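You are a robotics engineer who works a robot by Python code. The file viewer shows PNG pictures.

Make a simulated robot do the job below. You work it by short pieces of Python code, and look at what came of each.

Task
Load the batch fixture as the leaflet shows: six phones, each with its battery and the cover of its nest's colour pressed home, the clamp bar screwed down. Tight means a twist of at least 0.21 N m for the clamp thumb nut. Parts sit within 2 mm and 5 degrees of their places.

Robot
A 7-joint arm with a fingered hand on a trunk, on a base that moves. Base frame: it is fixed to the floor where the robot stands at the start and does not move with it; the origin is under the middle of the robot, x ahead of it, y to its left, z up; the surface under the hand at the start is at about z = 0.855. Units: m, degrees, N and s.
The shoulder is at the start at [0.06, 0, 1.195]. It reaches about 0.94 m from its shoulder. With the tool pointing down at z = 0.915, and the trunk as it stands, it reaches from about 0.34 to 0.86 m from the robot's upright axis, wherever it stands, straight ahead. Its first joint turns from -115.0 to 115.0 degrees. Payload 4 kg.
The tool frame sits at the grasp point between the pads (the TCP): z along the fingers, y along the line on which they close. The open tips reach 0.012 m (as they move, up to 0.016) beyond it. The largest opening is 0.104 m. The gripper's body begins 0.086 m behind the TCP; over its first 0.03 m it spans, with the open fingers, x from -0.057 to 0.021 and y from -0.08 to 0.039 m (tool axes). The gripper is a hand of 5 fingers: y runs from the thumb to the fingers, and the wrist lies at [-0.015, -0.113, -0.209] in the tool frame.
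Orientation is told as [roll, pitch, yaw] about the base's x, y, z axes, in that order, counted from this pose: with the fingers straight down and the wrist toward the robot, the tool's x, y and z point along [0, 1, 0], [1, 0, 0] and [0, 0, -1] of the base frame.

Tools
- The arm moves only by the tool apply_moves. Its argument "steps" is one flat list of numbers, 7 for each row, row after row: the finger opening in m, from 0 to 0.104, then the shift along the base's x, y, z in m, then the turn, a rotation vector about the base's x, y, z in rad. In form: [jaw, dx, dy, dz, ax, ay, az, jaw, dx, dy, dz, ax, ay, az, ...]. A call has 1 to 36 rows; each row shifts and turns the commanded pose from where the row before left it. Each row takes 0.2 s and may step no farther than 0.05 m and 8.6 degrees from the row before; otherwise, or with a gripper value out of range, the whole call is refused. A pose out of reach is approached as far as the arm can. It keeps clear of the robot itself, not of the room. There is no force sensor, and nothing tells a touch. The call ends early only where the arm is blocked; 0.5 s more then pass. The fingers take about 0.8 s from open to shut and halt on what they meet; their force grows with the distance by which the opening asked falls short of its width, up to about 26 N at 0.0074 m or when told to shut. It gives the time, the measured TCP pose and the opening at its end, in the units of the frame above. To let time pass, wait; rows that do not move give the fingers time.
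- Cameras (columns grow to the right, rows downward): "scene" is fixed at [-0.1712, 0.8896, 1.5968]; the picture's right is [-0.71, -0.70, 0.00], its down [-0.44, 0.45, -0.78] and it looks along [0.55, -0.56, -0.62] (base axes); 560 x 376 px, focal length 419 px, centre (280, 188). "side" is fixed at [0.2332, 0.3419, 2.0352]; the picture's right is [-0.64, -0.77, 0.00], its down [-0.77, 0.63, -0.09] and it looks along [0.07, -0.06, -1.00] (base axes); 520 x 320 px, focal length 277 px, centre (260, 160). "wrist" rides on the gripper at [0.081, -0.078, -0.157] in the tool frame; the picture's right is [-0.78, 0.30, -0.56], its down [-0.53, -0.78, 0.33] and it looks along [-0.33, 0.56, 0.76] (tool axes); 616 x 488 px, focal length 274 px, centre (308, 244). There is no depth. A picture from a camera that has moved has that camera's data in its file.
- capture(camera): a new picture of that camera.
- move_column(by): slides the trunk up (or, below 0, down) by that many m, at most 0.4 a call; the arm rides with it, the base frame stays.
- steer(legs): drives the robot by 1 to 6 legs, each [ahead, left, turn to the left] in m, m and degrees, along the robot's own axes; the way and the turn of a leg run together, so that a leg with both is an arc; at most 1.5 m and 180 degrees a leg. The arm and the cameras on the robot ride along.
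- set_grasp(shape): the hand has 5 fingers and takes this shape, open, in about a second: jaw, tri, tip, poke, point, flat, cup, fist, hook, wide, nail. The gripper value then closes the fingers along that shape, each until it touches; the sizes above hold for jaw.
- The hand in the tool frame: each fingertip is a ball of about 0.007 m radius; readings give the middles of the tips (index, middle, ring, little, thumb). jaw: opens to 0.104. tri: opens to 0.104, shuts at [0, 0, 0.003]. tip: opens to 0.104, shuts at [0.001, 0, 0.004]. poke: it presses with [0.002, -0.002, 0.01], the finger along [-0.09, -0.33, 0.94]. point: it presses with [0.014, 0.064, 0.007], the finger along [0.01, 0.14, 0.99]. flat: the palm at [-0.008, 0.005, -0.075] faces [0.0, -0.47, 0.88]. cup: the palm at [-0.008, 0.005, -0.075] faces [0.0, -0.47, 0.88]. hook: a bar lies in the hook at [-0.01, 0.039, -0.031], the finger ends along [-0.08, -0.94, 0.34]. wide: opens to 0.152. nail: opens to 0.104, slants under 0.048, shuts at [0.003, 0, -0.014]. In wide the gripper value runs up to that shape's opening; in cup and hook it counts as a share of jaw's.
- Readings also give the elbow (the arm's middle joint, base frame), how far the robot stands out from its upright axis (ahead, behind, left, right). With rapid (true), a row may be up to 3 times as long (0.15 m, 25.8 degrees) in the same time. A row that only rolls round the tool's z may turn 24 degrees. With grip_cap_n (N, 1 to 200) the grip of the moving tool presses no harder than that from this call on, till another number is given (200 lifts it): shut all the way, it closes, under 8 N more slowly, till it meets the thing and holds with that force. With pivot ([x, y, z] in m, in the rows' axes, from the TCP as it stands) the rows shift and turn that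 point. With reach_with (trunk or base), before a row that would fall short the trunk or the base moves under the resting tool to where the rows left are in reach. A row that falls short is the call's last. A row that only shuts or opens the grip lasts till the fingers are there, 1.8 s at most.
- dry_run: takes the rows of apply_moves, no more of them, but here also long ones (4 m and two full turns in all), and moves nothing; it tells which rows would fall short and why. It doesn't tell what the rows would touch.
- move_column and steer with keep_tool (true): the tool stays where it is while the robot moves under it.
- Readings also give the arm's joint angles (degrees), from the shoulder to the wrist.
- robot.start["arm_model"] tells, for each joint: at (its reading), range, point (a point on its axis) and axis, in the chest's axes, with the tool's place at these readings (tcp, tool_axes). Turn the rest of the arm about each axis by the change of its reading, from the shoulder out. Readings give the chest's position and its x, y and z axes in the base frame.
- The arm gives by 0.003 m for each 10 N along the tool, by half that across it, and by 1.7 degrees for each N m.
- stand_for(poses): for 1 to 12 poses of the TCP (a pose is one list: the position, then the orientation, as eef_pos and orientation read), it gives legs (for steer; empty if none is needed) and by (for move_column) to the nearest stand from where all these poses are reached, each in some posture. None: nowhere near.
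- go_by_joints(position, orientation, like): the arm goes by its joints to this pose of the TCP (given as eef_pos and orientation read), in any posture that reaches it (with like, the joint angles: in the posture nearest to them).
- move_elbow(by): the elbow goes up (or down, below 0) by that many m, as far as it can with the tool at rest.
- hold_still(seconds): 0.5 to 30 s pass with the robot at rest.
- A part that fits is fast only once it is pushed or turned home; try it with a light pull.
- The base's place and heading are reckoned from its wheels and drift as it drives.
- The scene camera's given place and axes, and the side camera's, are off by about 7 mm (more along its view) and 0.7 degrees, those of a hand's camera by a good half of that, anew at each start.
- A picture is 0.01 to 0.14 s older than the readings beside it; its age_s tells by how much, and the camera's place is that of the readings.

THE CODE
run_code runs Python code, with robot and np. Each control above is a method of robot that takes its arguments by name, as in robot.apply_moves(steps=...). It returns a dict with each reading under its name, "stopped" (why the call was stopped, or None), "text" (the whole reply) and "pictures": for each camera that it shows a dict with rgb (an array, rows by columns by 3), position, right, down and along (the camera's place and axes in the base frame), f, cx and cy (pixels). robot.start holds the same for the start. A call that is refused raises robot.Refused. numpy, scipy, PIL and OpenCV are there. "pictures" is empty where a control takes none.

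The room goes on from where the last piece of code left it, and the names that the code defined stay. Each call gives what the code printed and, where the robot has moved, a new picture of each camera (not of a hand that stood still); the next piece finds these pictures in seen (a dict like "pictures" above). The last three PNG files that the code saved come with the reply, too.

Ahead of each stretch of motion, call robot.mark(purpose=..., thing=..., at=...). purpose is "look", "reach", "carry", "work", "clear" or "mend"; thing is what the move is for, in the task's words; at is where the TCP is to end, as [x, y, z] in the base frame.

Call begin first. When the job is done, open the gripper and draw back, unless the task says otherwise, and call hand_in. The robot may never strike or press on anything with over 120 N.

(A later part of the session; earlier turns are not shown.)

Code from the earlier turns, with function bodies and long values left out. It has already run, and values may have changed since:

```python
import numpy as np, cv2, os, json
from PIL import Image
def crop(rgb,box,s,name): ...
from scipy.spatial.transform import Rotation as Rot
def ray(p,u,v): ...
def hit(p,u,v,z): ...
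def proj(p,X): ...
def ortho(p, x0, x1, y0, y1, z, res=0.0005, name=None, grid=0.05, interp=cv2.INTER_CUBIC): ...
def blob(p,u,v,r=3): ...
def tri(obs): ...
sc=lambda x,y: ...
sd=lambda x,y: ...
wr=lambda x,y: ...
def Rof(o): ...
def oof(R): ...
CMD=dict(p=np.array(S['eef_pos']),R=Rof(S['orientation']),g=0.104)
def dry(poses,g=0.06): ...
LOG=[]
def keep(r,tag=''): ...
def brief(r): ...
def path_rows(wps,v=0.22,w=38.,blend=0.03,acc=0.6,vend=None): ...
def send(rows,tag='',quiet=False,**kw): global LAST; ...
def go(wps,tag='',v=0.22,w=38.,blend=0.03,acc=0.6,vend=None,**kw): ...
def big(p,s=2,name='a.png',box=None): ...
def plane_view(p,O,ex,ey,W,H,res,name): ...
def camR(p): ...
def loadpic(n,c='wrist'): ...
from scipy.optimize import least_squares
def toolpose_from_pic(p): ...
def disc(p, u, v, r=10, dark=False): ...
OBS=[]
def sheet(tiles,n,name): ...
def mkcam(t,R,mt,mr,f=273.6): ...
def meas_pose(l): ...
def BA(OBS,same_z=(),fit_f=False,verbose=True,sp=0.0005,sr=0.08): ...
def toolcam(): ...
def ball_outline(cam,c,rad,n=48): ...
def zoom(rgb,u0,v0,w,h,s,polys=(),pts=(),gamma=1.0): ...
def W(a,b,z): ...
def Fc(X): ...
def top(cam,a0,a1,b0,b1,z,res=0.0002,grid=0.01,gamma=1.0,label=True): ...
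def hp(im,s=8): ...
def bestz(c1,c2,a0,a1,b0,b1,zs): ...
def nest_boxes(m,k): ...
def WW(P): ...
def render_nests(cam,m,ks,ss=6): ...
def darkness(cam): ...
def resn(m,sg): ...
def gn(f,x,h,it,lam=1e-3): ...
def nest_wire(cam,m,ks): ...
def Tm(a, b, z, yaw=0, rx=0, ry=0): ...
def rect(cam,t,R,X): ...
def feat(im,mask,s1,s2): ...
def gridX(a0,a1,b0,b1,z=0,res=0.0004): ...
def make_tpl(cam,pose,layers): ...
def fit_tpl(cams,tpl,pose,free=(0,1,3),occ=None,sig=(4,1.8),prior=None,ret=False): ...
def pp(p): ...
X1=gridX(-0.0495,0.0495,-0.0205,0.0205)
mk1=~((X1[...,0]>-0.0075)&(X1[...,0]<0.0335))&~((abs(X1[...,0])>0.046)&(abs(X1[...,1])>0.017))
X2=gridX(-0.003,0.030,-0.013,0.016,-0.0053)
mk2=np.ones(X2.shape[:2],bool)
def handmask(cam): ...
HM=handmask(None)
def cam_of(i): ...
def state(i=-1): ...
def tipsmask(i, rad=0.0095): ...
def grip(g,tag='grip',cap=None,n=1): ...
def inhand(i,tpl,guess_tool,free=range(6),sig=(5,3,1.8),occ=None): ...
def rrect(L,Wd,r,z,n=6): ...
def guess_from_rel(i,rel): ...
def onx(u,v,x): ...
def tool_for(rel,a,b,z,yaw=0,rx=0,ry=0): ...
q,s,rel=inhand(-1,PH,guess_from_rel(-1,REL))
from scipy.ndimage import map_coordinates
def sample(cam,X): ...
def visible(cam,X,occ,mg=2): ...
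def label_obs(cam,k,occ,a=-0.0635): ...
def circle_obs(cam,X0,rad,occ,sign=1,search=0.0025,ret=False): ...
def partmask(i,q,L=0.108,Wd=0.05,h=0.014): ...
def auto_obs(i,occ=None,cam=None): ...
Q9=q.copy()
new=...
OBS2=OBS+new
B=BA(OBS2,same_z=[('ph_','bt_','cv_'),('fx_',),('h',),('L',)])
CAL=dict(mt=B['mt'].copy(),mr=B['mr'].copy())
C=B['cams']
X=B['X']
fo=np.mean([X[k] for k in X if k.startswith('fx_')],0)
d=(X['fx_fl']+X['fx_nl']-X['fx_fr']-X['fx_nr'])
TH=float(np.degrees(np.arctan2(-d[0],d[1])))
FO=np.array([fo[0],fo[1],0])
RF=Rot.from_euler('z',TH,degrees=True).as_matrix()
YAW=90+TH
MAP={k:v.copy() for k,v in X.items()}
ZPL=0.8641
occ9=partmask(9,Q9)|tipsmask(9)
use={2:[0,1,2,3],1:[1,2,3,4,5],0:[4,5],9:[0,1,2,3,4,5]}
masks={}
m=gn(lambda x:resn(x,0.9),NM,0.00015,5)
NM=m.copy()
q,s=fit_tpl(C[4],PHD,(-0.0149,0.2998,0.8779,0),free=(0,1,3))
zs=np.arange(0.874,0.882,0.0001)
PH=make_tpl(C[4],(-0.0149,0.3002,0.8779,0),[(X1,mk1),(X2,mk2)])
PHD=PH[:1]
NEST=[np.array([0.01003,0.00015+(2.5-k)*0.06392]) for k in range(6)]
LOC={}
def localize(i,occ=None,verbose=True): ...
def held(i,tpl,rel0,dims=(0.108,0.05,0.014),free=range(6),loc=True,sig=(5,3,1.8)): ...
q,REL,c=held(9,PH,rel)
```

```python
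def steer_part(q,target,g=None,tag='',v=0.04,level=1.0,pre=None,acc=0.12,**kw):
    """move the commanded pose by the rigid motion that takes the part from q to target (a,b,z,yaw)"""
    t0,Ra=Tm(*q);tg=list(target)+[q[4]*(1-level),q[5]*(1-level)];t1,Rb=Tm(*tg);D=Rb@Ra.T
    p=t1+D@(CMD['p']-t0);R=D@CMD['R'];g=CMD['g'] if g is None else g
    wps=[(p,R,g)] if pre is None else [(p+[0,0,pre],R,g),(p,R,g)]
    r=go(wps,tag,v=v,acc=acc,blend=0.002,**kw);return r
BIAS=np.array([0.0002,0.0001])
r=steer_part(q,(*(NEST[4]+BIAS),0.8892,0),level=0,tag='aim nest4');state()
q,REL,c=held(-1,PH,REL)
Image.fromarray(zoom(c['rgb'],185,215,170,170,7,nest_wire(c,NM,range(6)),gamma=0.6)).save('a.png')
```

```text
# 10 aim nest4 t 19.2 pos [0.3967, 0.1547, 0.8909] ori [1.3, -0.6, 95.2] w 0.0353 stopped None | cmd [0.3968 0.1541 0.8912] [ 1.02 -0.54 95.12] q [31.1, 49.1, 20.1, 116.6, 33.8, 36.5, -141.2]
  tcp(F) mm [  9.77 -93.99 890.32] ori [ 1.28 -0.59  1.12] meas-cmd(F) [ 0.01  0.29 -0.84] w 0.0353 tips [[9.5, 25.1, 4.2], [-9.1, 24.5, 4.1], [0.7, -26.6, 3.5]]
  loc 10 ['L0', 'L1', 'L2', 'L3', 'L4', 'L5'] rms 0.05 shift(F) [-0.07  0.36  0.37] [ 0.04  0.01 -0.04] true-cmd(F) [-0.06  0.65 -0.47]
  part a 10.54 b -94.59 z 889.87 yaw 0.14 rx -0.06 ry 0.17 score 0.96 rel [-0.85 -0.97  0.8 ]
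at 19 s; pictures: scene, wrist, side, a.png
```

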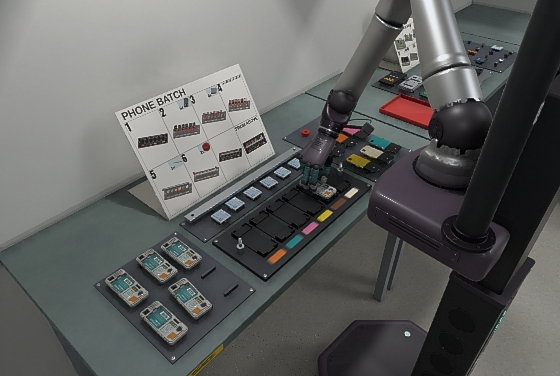

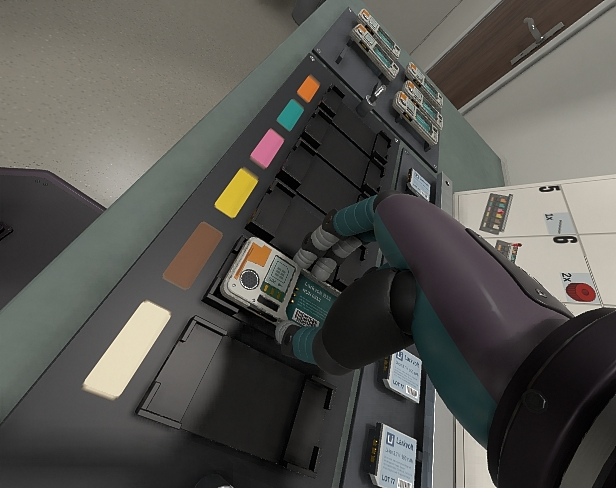

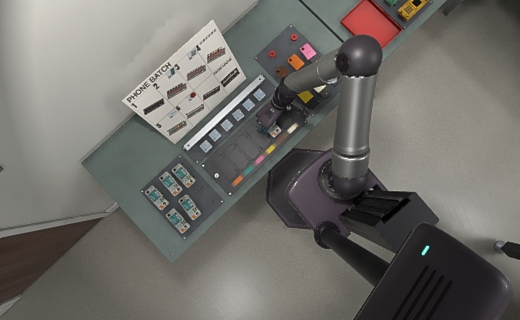

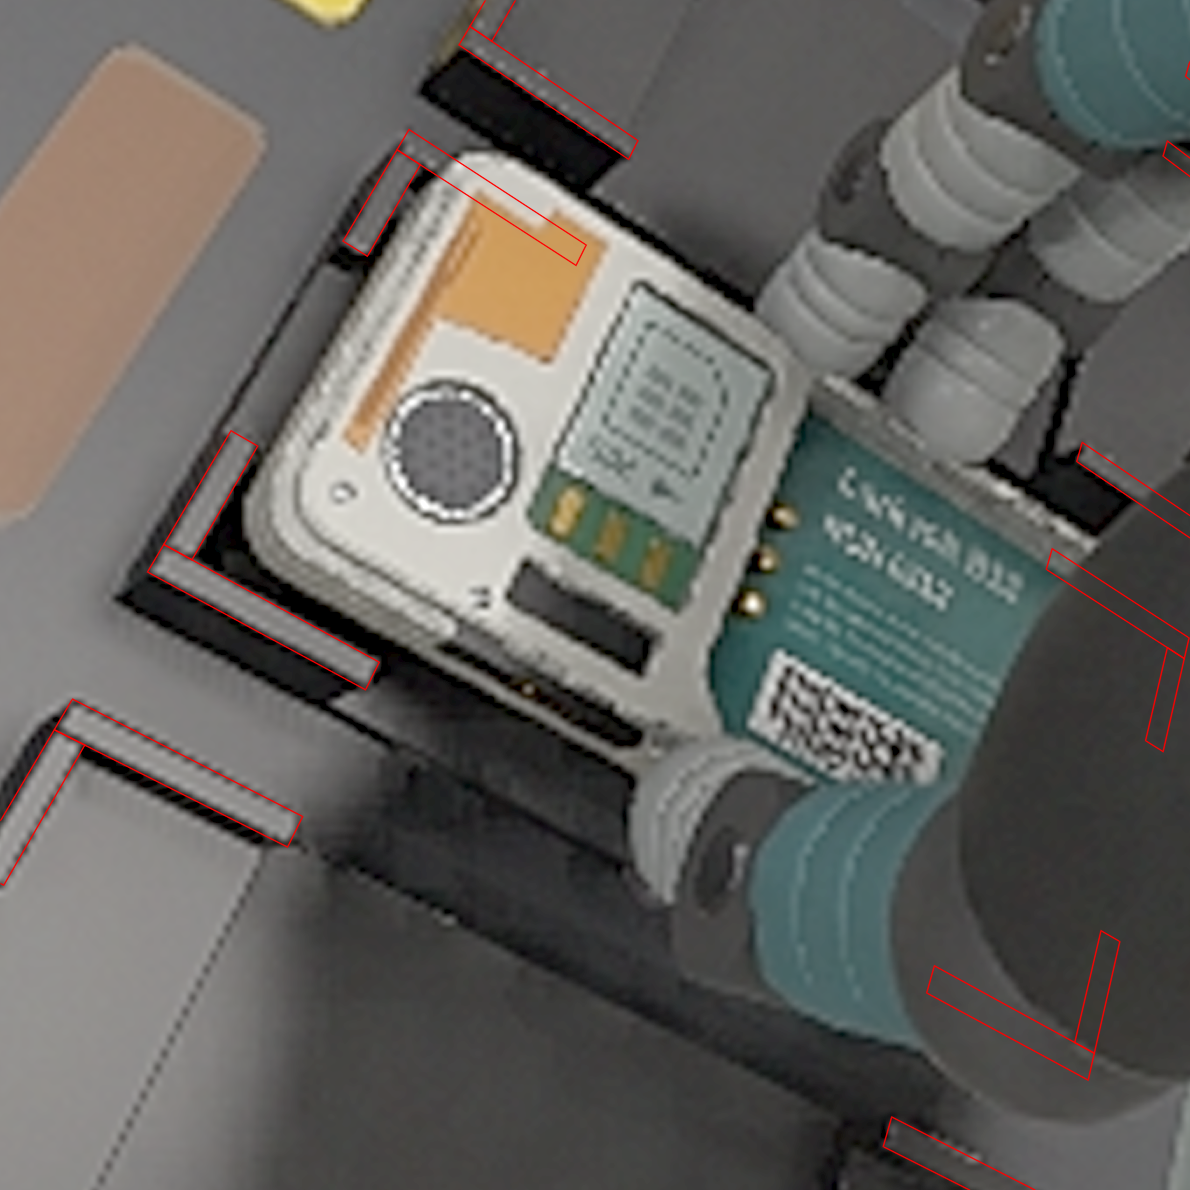

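```python
r=steer_part(q,(*(NEST[4]+BIAS),0.8885,q[3]),level=0,tag='aim2 nest4');state()
q,REL,c=held(-1,PH,REL)
```

```text
# 11 aim2 nest4 t 20.2 pos [0.3949, 0.1519, 0.8898] ori [1.3, -0.5, 95.2] w 0.0351 stopped None | cmd [0.3965 0.153  0.8898] [ 1.02 -0.54 95.12] q [31.3, 49.2, 20.0, 116.7, 33.6, 36.4, -141.5]
  tcp(F) mm [  8.05 -95.59 889.71] ori [ 1.25 -0.5   1.14] meas-cmd(F) [-1.39 -0.27 -0.09] w 0.0351 tips [[9.5, 25.1, 4.2], [-9.1, 24.5, 4.1], [-1.0, -27.1, 3.7]]
  loc 11 ['L0', 'L1', 'L2', 'L3', 'L4', 'L5'] rms 0.06 shift(F) [ 0.13  0.61 -0.09] [ 0.04  0.   -0.01] true-cmd(F) [-1.26  0.34 -0.18]
  part a 9.91 b -95.78 z 888.67 yaw 2.78 rx -0.21 ry 0.84 score 0.96 rel [-1.74 -0.83  0.9 ]
at 20 s; pictures: scene, wrist, side
```

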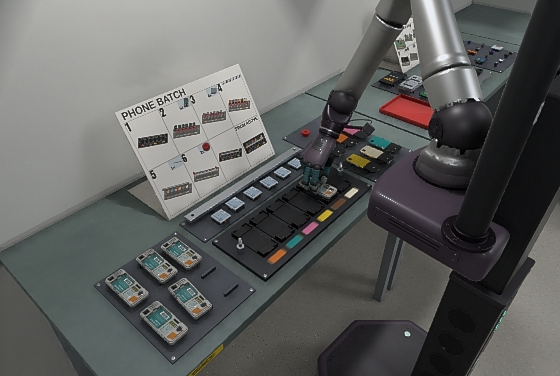

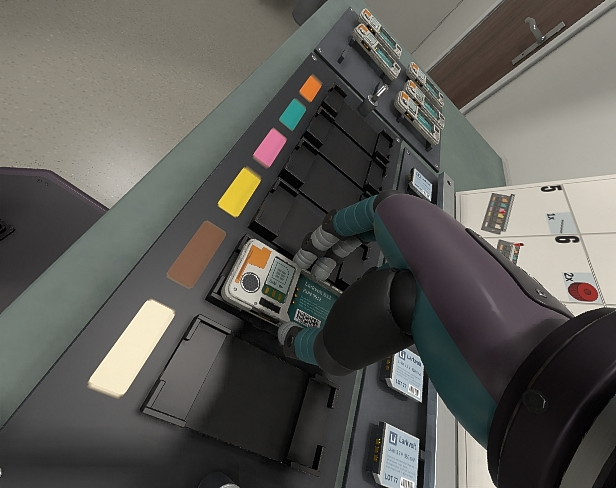

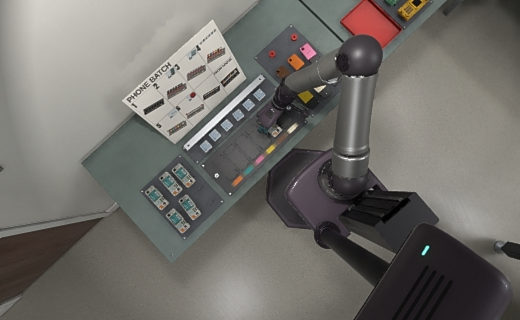

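```python
p=seen['wrist'];print(np.abs(p['rgb'].astype(int)-LOG[-1]['pic']['rgb']).mean(),p['position'],LOG[-1]['pic']['position'])
tiles=[zoom(LOC[i]['rgb'],195,215,150,160,6,nest_wire(LOC[i],NM,[3,4,5]),gamma=0.6) for i in(10,11)]
sheet(tiles,2,'a.png')
print(LAST['text'])
```

```text
3.6860950695479384 [0.3253 0.0673 1.047 ] [0.3253 0.0673 1.047 ]
t: 20.2
eef_pos: [0.3949, 0.1519, 0.8898]
orientation: [1.3, -0.5, 95.2]
gripper_width: 0.0351
shape: tri
fingertips: [[0.0095, 0.0251, 0.0042], [-0.0091, 0.0245, 0.0041], [-0.0252, -0.0044, -0.0652], [-0.0375, -0.0056, -0.0704], [-0.001, -0.0271, 0.0037]]
joint angles: [31.3, 49.2, 20.0, 116.7, 33.6, 36.4, -141.5]
elbow: [0.3087, -0.015, 1.4219]
joints allow a turn about the tool's z of: [40.0, -160.0]
trunk travel left (down, up): [-0.775, 0.215]
robot x, y, heading: [0.019, 0.1199, -0.1]
stands out: [0.465, 0.276, 0.276, 0.276]
chest position: [0.0225, 0.1223, 1.1956]
chest axes: [[1.0, 0.0, -0.0014], [0.0, 1.0, -0.0001], [0.0014, 0.0001, 1.0]]
at 20 s; pictures: a.png
```

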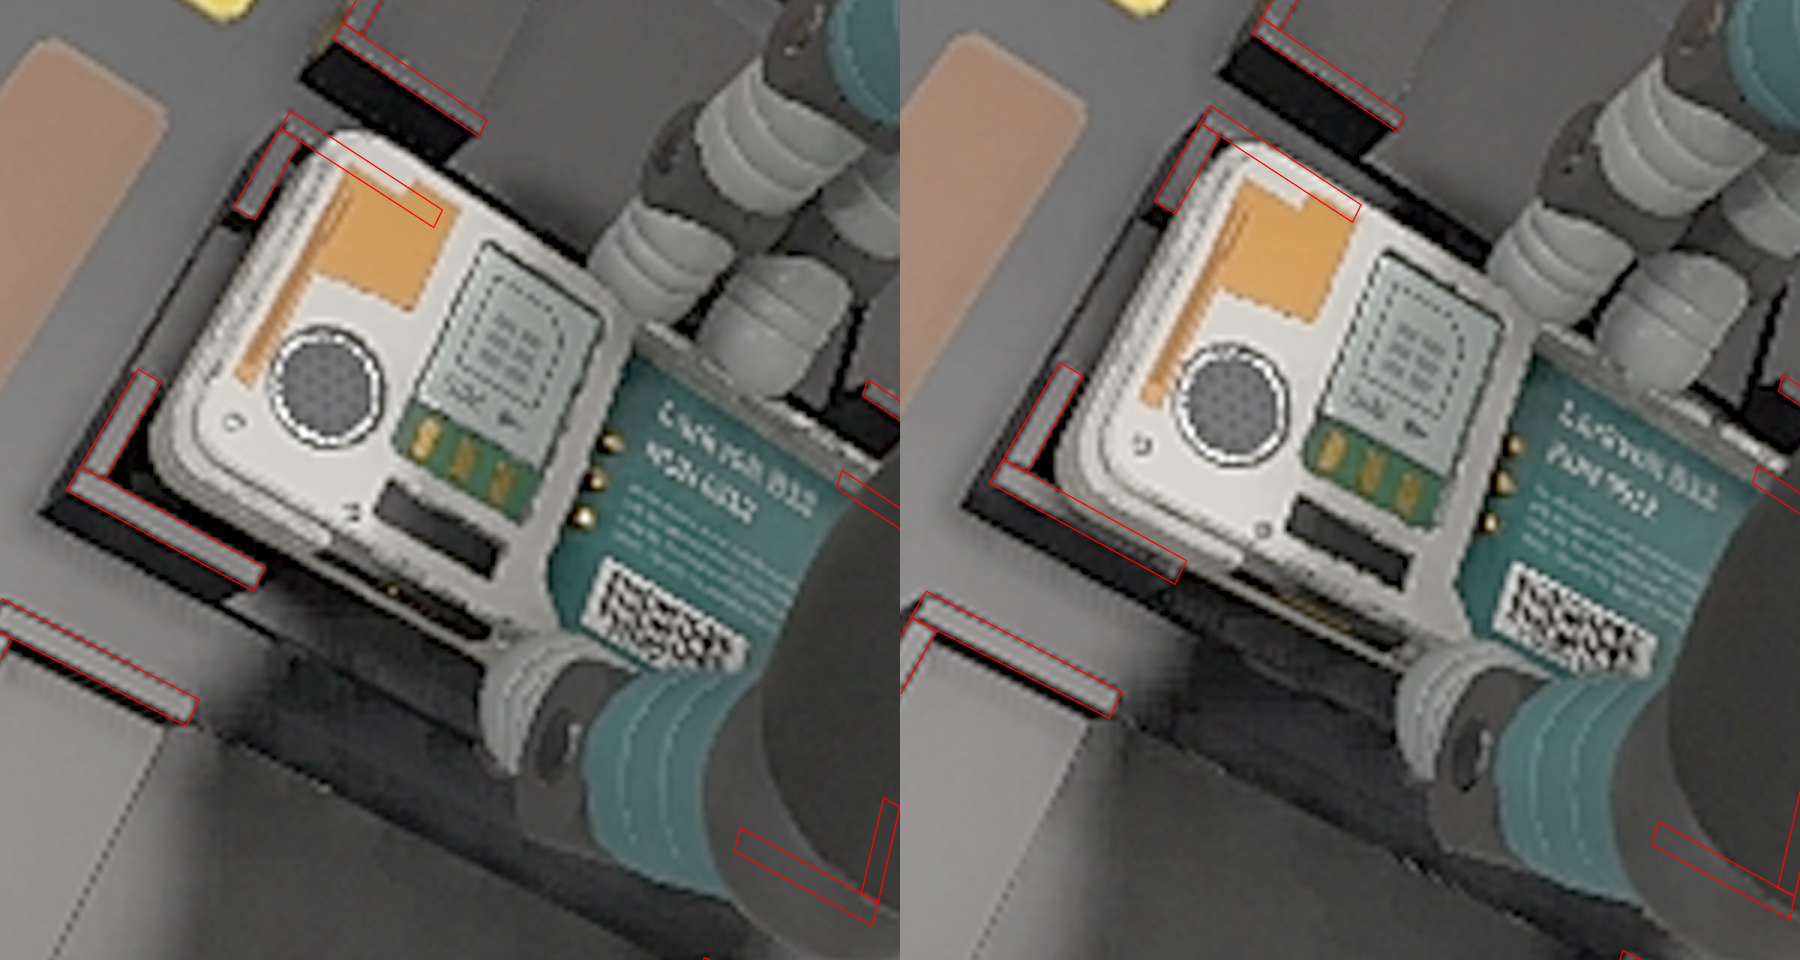

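```python
def wait(s=0.5,tag='wait'):
    global LAST
    r=robot.hold_still(seconds=s);LAST=r;i=keep(r,tag);print('#',i,tag,end=' ');brief(r);return r
r=wait(1.0);state()
q,REL,c=held(-1,PH,REL)
```

```text
# 12 wait t 21.2 pos [0.3948, 0.1519, 0.8898] ori [1.3, -0.5, 95.2] w 0.0348 stopped None | cmd [0.3965 0.153  0.8898] [ 1.02 -0.54 95.12] q [31.3, 49.2, 20.0, 116.7, 33.6, 36.4, -141.5]
  tcp(F) mm [  7.93 -95.58 889.71] ori [ 1.25 -0.5   1.15] meas-cmd(F) [-1.51 -0.25 -0.09] w 0.0348 tips [[9.5, 25.1, 4.2], [-9.1, 24.5, 4.1], [0.7, -27.2, 2.6]]
  loc 12 ['L0', 'L1', 'L2', 'L3', 'L4', 'L5'] rms 0.06 shift(F) [ 0.18  0.63 -0.09] [ 0.04  0.   -0.01] true-cmd(F) [-1.33  0.38 -0.18]
  part a 9.03 b -95.90 z 888.35 yaw 0.33 rx 0.16 ry 0.59 score 0.96 rel [-0.93 -0.98  1.24]
at 21 s; pictures: scene, wrist, side
```

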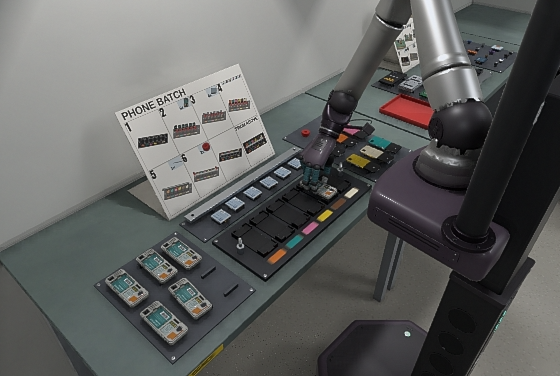

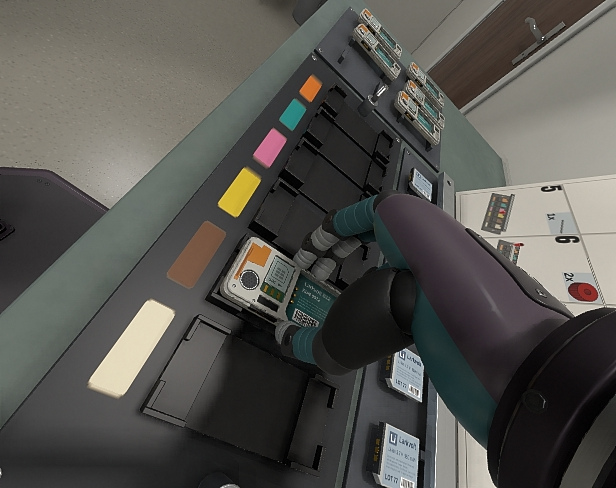

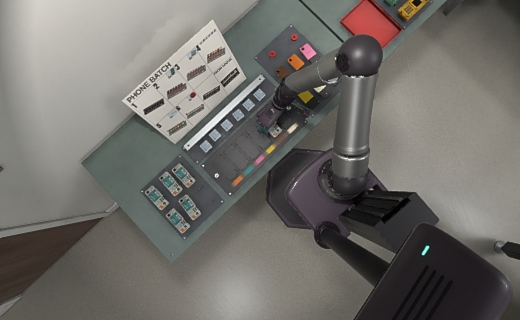

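```python
def nudge(da=0,db=0,dz=0,g=None,n=2,tag='nudge',**kw):
    d=RF@np.array([da,db,dz])*1e-3/n;g=CMD['g'] if g is None else g
    return send([[g,*d,0,0,0]]*n,tag,**kw)
r=nudge(0.5,0.1,-3.0,n=3);state()
q,REL,c=held(-1,PH,REL)
Image.fromarray(zoom(c['rgb'],185,215,170,170,7,gamma=0.6)).save('a.png')
```

```text
# 13 nudge t 21.9 pos [0.3955, 0.1513, 0.8885] ori [1.3, -0.5, 95.2] w 0.0349 stopped None | cmd [0.397  0.1532 0.8868] [ 1.02 -0.54 95.12] q [31.2, 49.5, 20.0, 116.4, 33.6, 36.4, -141.4]
  tcp(F) mm [  8.54 -96.03 888.22] ori [ 1.29 -0.58  1.14] meas-cmd(F) [-1.4  -0.8   1.42] w 0.0349 tips [[9.5, 25.1, 4.2], [-9.1, 24.5, 4.1], [0.7, -27.2, 2.6]]
  loc 13 ['L0', 'L1', 'L2', 'L3', 'L4', 'L5'] rms 0.04 shift(F) [0.52 1.19 0.12] [ 0.01  0.   -0.01] true-cmd(F) [-0.87  0.39  1.54]
  part a 9.82 b -95.88 z 887.45 yaw 0.27 rx -0.11 ry 0.10 score 0.96 rel [-0.75 -1.06  0.86]
at 22 s; pictures: scene, wrist, side, a.png
```

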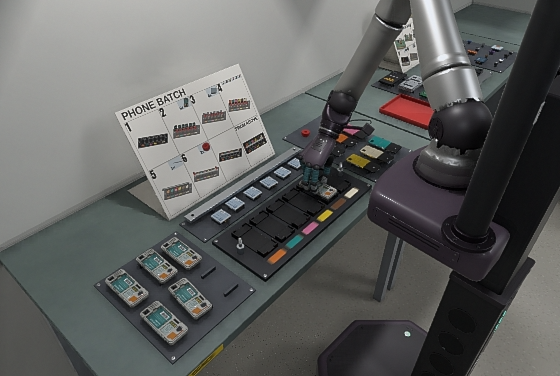

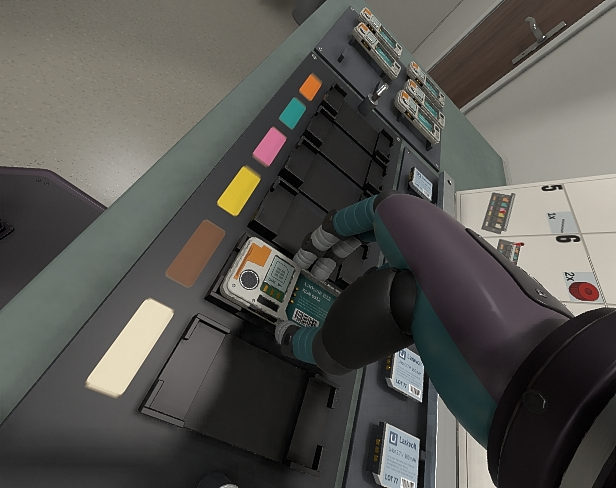

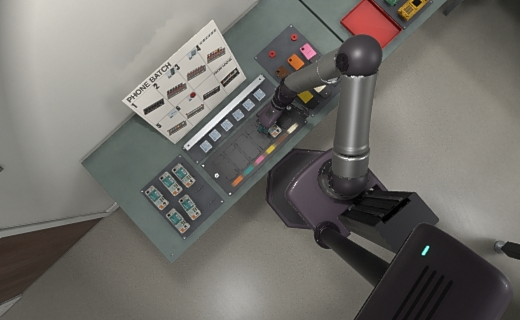

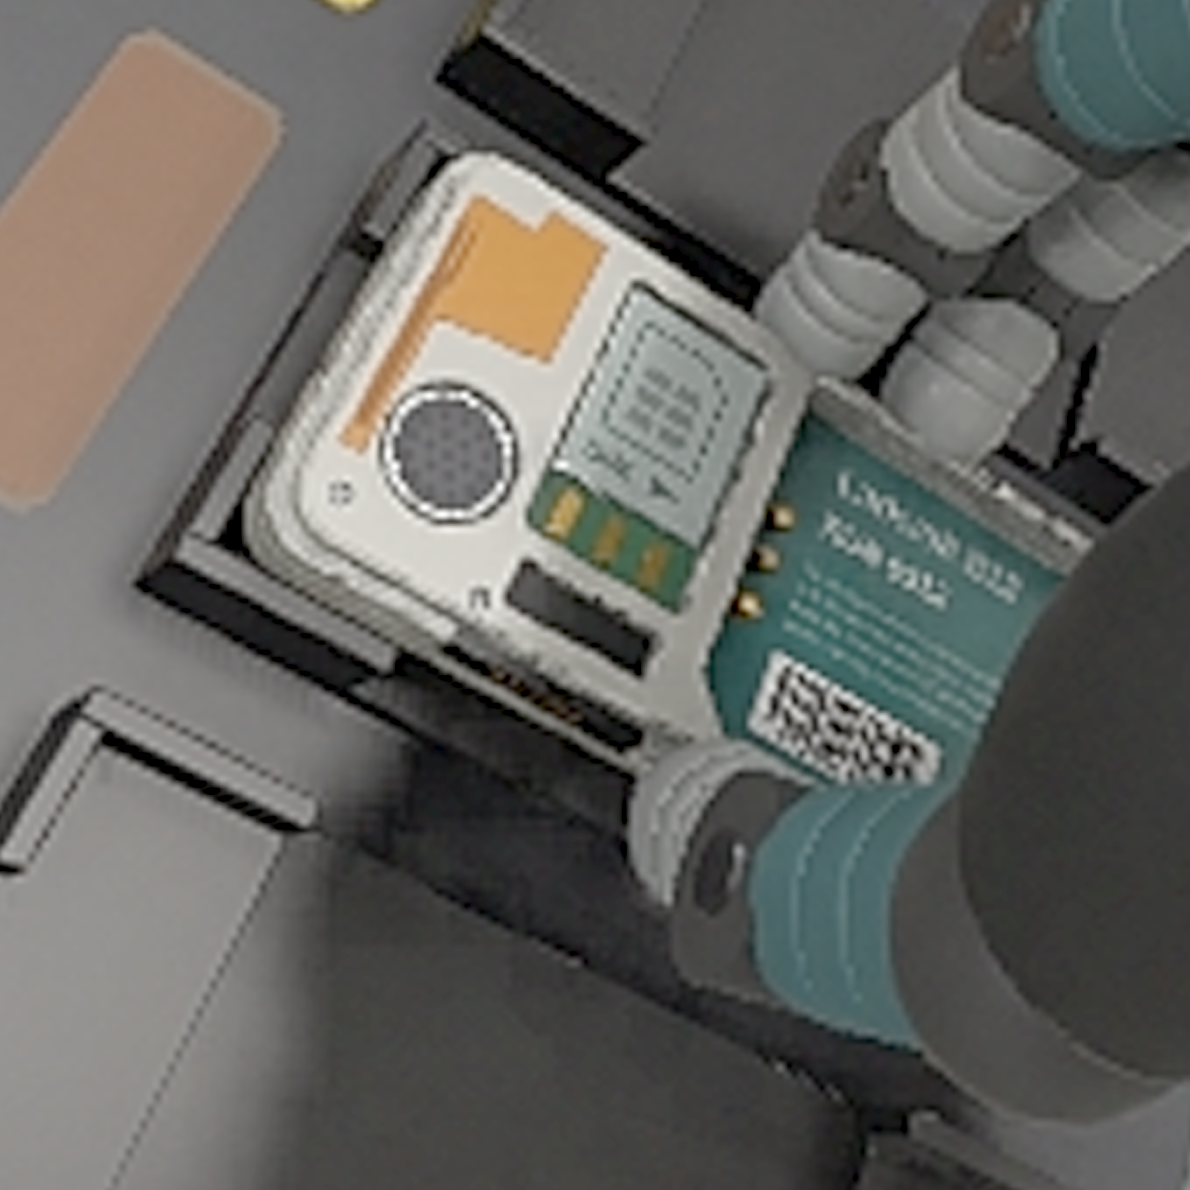

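```python
d=RF@np.array([1.1,0.7,0])*1e-3/3
r=send([[0.0,*d,0,0,np.radians(-0.1)]]*3,'slide');state()
q,REL,c=held(-1,PH,REL)
Image.fromarray(zoom(c['rgb'],185,215,170,170,7,gamma=0.6)).save('a.png')
```

```text
# 14 slide t 23.1 pos [0.3965, 0.1535, 0.8877] ori [1.0, -0.6, 94.8] w 0.0351 stopped None | cmd [0.3981 0.1539 0.8868] [ 1.02 -0.54 94.82] q [31.6, 49.8, 20.4, 116.7, 34.0, 35.6, -141.9]
  tcp(F) mm [  9.53 -95.19 886.9 ] ori [ 0.98 -0.6   0.73] meas-cmd(F) [-1.51 -0.66  0.11] w 0.0351 tips [[9.5, 25.1, 4.2], [-9.1, 24.5, 4.1], [0.7, -27.2, 2.6]]
  loc 14 ['L0', 'L1', 'L2', 'L3', 'L4', 'L5'] rms 0.05 shift(F) [-0.11  0.64 -0.51] [ 0.01 -0.   -0.03] true-cmd(F) [-1.62 -0.02 -0.4 ]
  part a 9.95 b -95.62 z 885.48 yaw -0.37 rx -0.05 ry -3.28 score 0.96 rel [-0.53 -1.09  0.89]
at 23 s; pictures: scene, wrist, side, a.png
```

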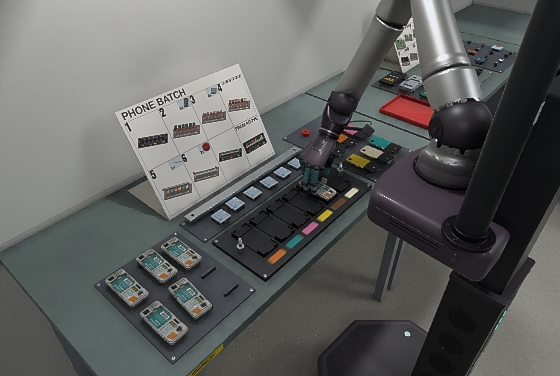

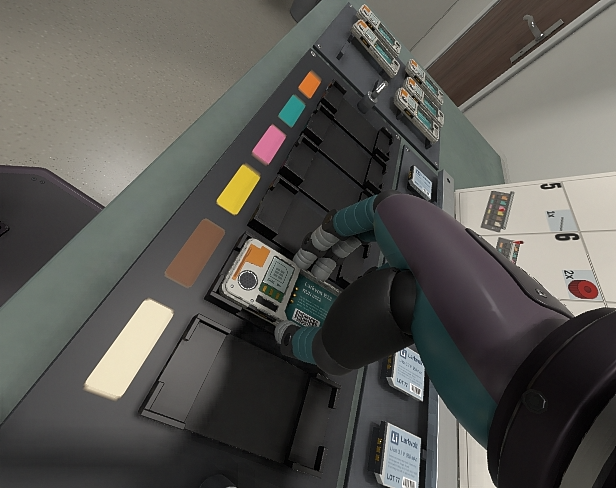

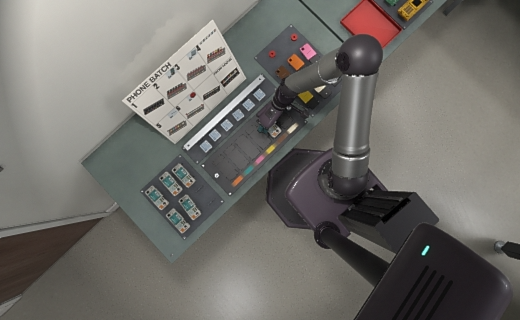

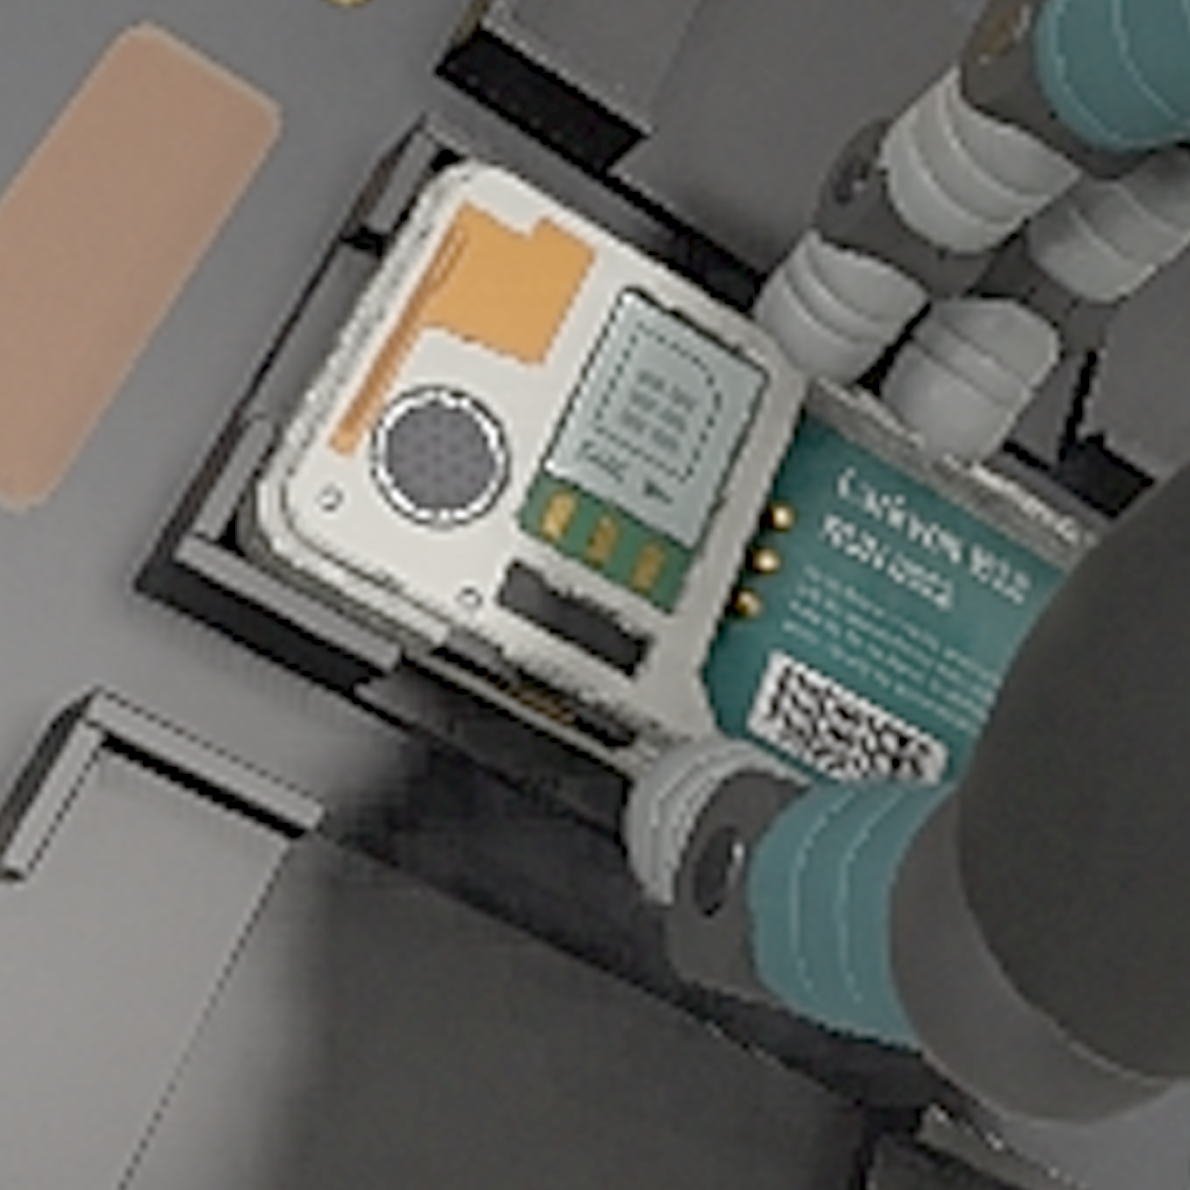

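```python
d=RF@np.array([-1.0,0.6,-1.0])*1e-3/3
r=send([[0.0,*d,0,0,np.radians(0.25)]]*3,'slide2');state()
q,REL,c=held(-1,PH,REL)
Image.fromarray(zoom(c['rgb'],185,215,170,170,7,gamma=0.6)).save('a.png')
```

```text
# 15 slide2 t 23.9 pos [0.3972, 0.1531, 0.8858] ori [1.1, -0.5, 95.3] w 0.0354 stopped None | cmd [0.397  0.1545 0.8858] [ 1.02 -0.54 95.57] q [31.3, 50.0, 20.3, 116.4, 33.7, 35.7, -141.8]
  tcp(F) mm [ 10.25 -94.73 885.44] ori [ 1.03 -0.47  1.17] meas-cmd(F) [ 0.21 -0.81 -0.36] w 0.0354 tips [[9.5, 25.1, 4.2], [-9.1, 24.5, 4.1], [0.7, -27.2, 2.6]]
  loc 15 ['L0', 'L1', 'L2', 'L3', 'L4', 'L5'] rms 0.05 shift(F) [-0.43  0.55  0.1 ] [0.03 0.   0.01] true-cmd(F) [-0.22 -0.25 -0.26]
  part a 10.87 b -95.19 z 884.49 yaw 0.56 rx -0.25 ry -0.04 score 0.96 rel [-1.05 -1.04  1.02]
at 24 s; pictures: scene, wrist, side, a.png
```

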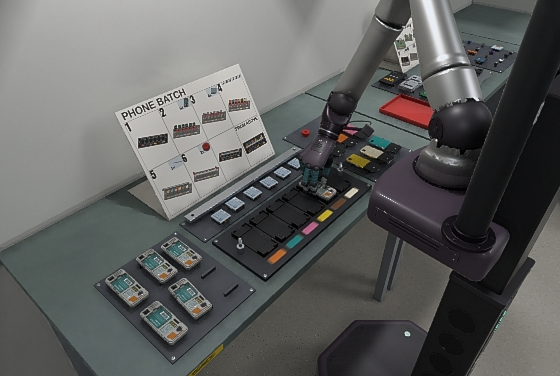

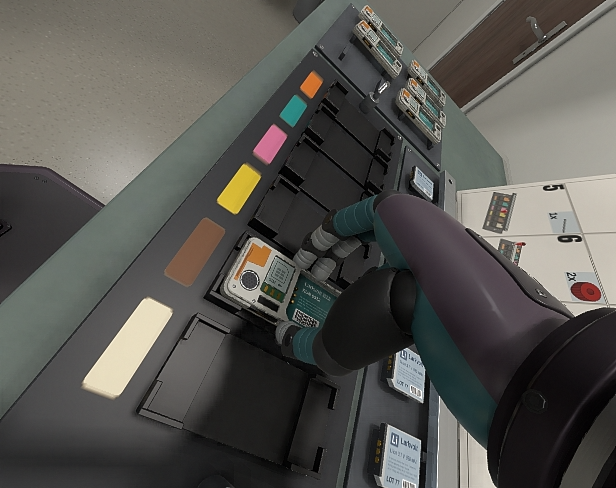

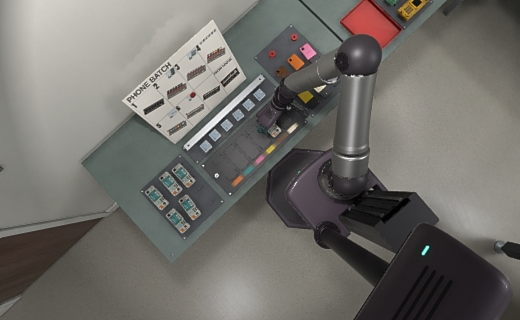

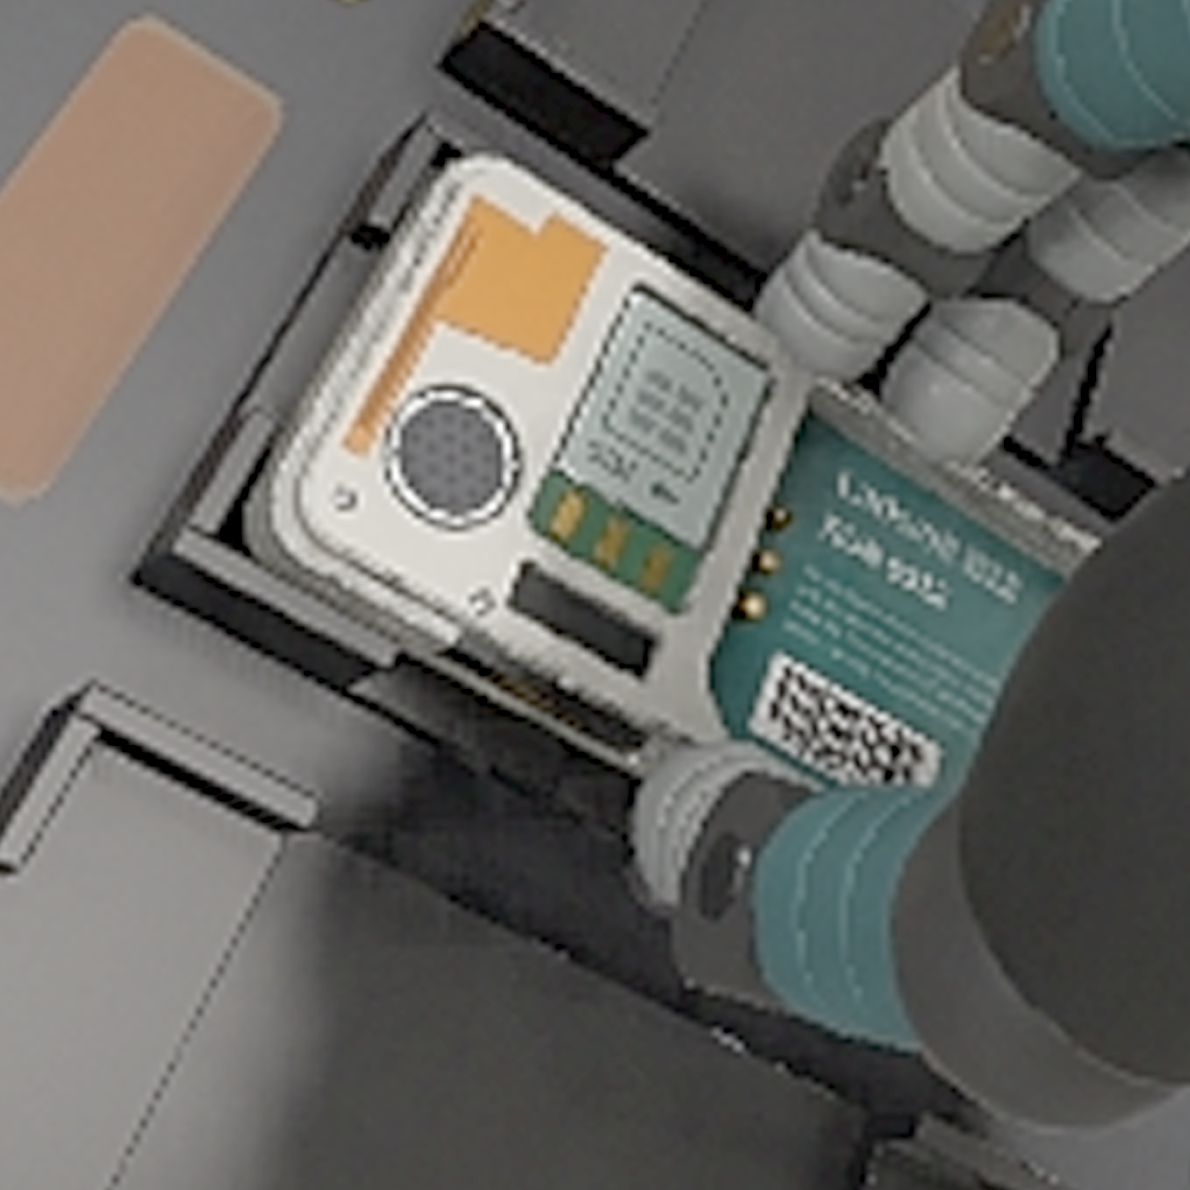

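```python
r=nudge(-0.2,0,-3.2,n=2,tag='seat');state();q,REL,c=held(-1,PH,REL)
robot.mark(purpose='clear',thing='phone 1',at=list(CMD['p']+[0,0,0.04]))
r=grip(0.054,'release');q,REL_,c=held(-1,PH,REL)
Image.fromarray(zoom(c['rgb'],185,215,170,170,7,gamma=0.6)).save('a.png')
```

```text
# 16 seat t 24.8 pos [0.3963, 0.1528, 0.8835] ori [1.2, -0.5, 95.6] w 0.0356 stopped None | cmd [0.3968 0.1544 0.8826] [ 1.02 -0.54 95.57] q [31.3, 50.6, 20.3, 116.2, 33.5, 35.5, -142.1]
  tcp(F) mm [  8.98 -95.53 882.86] ori [ 1.11 -0.55  1.51] meas-cmd(F) [-0.86 -1.6   0.26] w 0.0356 tips [[8.1, 25.4, 3.9], [-9.1, 24.5, 4.1], [0.7, -27.2, 2.6]]
  loc 16 ['L0', 'L1', 'L2', 'L3', 'L4', 'L5'] rms 0.08 shift(F) [ 0.28  2.   -0.46] [ 0.04 -0.   -0.05] true-cmd(F) [-0.58  0.4  -0.2 ]
  part a 10.27 b -94.91 z 881.69 yaw 0.34 rx 0.07 ry 0.08 score 0.96 rel [-0.99 -1.41  0.67]
# 17 release t 26.3 pos [0.3962, 0.1539, 0.8811] ori [1.3, -0.5, 95.6] w 0.055 stopped None | cmd [0.3968 0.1544 0.8826] [ 1.02 -0.54 95.57] q [31.3, 50.9, 20.3, 116.2, 33.4, 35.4, -142.2]
  tcp(F) mm [  9.01 -94.02 881.05] ori [ 1.17 -0.55  1.52] meas-cmd(F) [-0.83 -0.1  -1.55] w 0.055 tips [[8.8, 33.0, 4.2], [-8.9, 35.0, 4.4], [-0.2, -35.4, 3.3]]
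  loc 17 ['L0', 'L1', 'L2', 'L3', 'L4', 'L5'] rms 0.09 shift(F) [-0.27  0.71 -0.14] [0.05 0.   0.02] true-cmd(F) [-1.1   0.61 -1.69]
  part a 10.23 b -94.93 z 881.77 yaw 0.40 rx 0.23 ry 0.20 score 0.96 rel [-1.42 -1.65 -0.91]
at 26 s; pictures: scene, wrist, side, a.png
```

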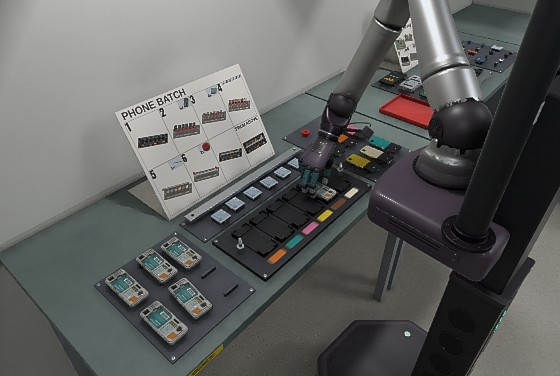

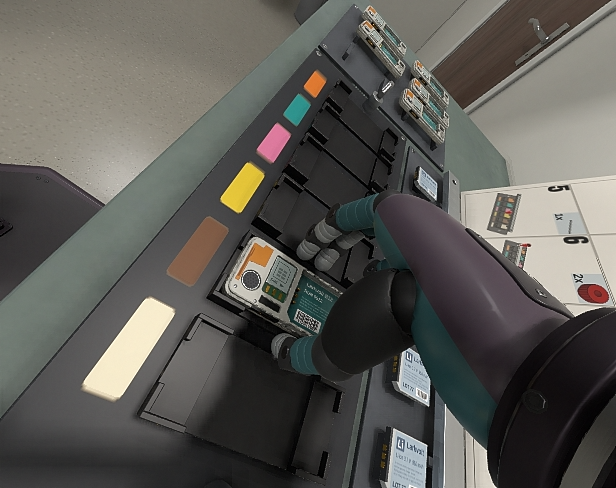

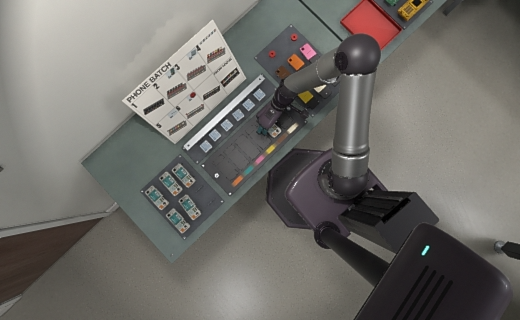

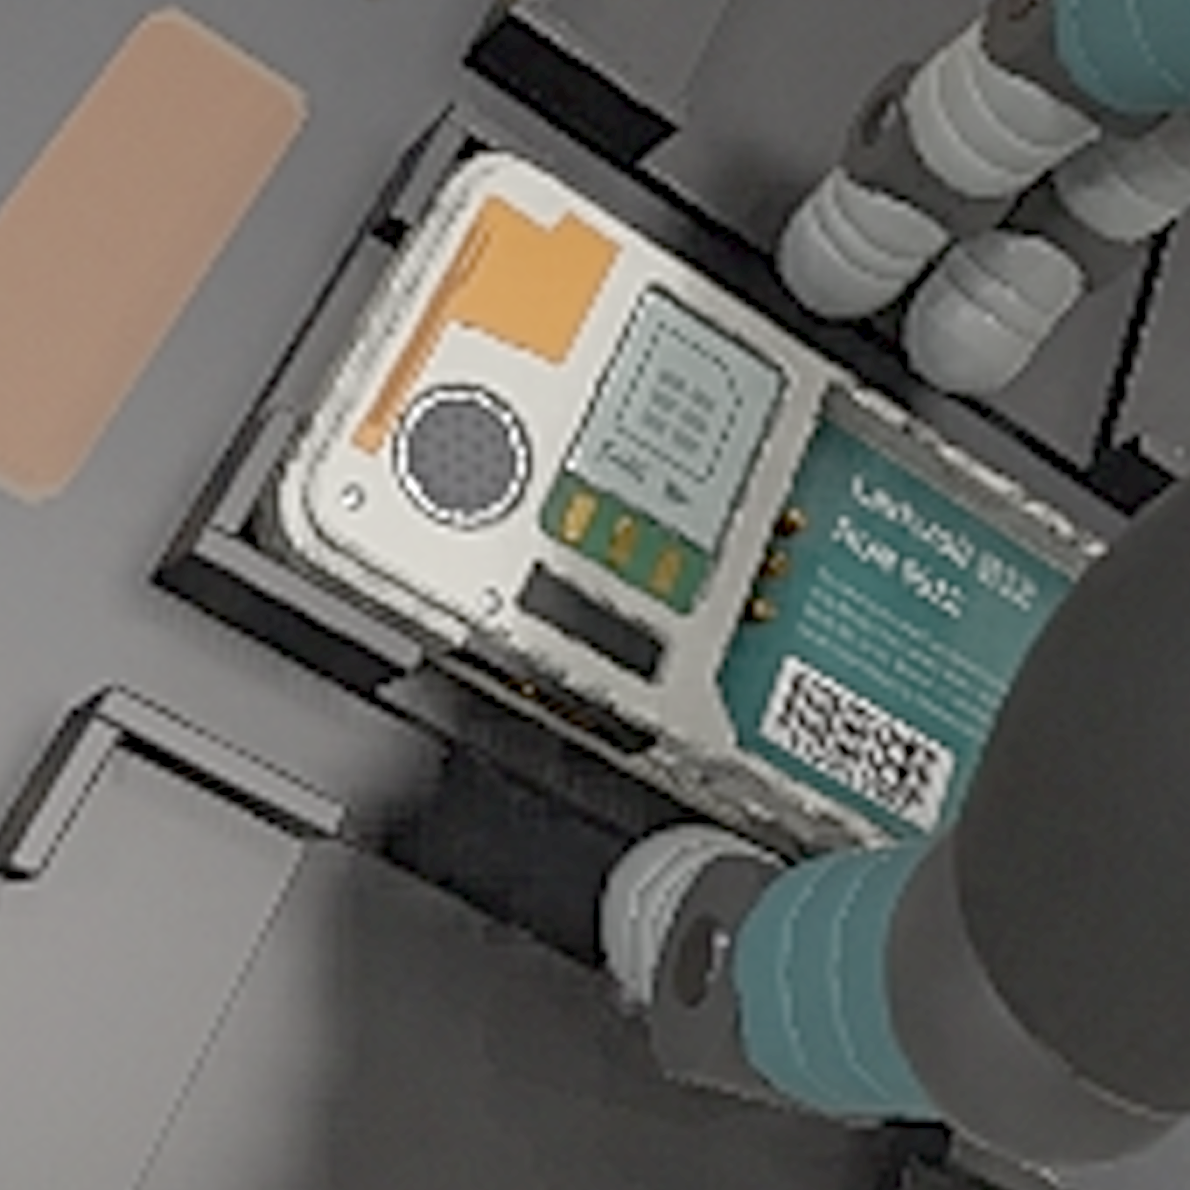

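```python
PLACED={4:q.copy()};BIAS=np.array([0.0004,0.0006]);ZDECK=0.8817
PHONES=[]
for g,cs in [((-0.015,0.300,0),[4,2]),((-0.0075,0.3775,-5.3),[4,2]),((-0.015,0.450,0),[4,2]),((0.107,0.3085,0),[2]),((0.1185,0.370,-0.6),[2]),((0.1155,0.450,0),[2])]:
    p,s=fit_tpl([C[i] for i in cs],PHD,(g[0],g[1],0.8779,g[2]),occ=[HM]*len(cs),sig=(4,2));PHONES.append(p);print(pp(p),s)
Image.fromarray(top(LOC[9],-0.1,0.2,0.25,0.5,0.867,0.0003,0.02,0.6)).save('b.png')
ERR=np.array([-0.0006,0.0003,-0.0009])   # mean of true minus commanded, fixture axes
def grasp_pose(p,off,zrel):
    t,R=Tm(*p);return t+R@np.array([off,0.0010,zrel])-RF@ERR,R@RF.T@Rof([0,0,YAW])
def fetch(p,off,zrel,g,thing,zc=0.932,g0=None,up=0.02,v=0.25):
    t,R=grasp_pose(p,off,zrel);robot.mark(purpose='reach',thing=thing,at=list(t))
    c0=CMD['p'];u=(t-c0)*[1,1,0];u/=np.linalg.norm(u);g0=CMD['g'] if g0 is None else g0
    wps=[(c0+[0,0,up],CMD['R'],g0),(np.r_[(c0+u*0.012)[:2],zc],CMD['R'],g),(np.r_[(t-u*0.012)[:2],zc],R,g),(t+[0,0,0.02],R,g),(t,R,g)]
    r=go(wps,'at '+thing,v=v,blend=0.02,acc=0.3,vend=0.2);state();return r
r=fetch(PHONES[1],0.016,-0.001,0.056,'phone 2')
c=localize(-1);q,s=fit_tpl(c,PH,PHONES[1],free=range(6),occ=tipsmask(-1));print(pp(q),s,(c['R'].T@(Tm(*q)[0]-c['t'])*1e3))
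Image.fromarray(zoom(c['rgb'],140,170,260,230,5,gamma=0.8)).save('a.png')
```

```text
a -14.90 b 300.20 z 877.90 yaw 0.00 rx 0.00 ry 0.00 0.9593367
a -7.50 b 377.83 z 877.90 yaw -5.32 rx 0.00 ry 0.00 0.923535
a -14.81 b 450.38 z 877.90 yaw -0.03 rx 0.00 ry 0.00 0.89465636
a 107.24 b 308.69 z 877.90 yaw 0.05 rx 0.00 ry 0.00 0.9007336
a 118.61 b 370.38 z 877.90 yaw -0.58 rx 0.00 ry 0.00 0.866321
a 115.60 b 450.30 z 877.90 yaw 0.05 rx 0.00 ry 0.00 0.82576394
# 18 at phone 2 t 30.9 pos [0.3633, 0.6242, 0.8771] ori [0.2, -0.2, 88.9] w 0.0567 stopped None | cmd [0.3627 0.6242 0.8778] [ 0.    0.   88.75] q [-36.1, 60.6, 23.0, 89.6, 52.4, 7.5, -96.7]
  tcp(F) mm [  9.61 377.46 876.52] ori [ 0.15 -0.17 -5.15] meas-cmd(F) [ 0.49  0.42 -1.28] w 0.0567 tips [[9.2, 35.2, 3.9], [-8.9, 35.0, 4.4], [0.1, -35.9, 2.6]]
  loc 18 ['ph_nl'] rms 0.02 shift(F) [-0.53  0.    0.01] [0.   0.   0.01] true-cmd(F) [-0.04  0.42 -1.27]
a -8.01 b 377.60 z 877.49 yaw -5.43 rx 0.28 ry -0.15 0.96715176 [17.0337 -1.3908 -0.9151]
at 31 s; pictures: scene, wrist, side, b.png, a.png
```

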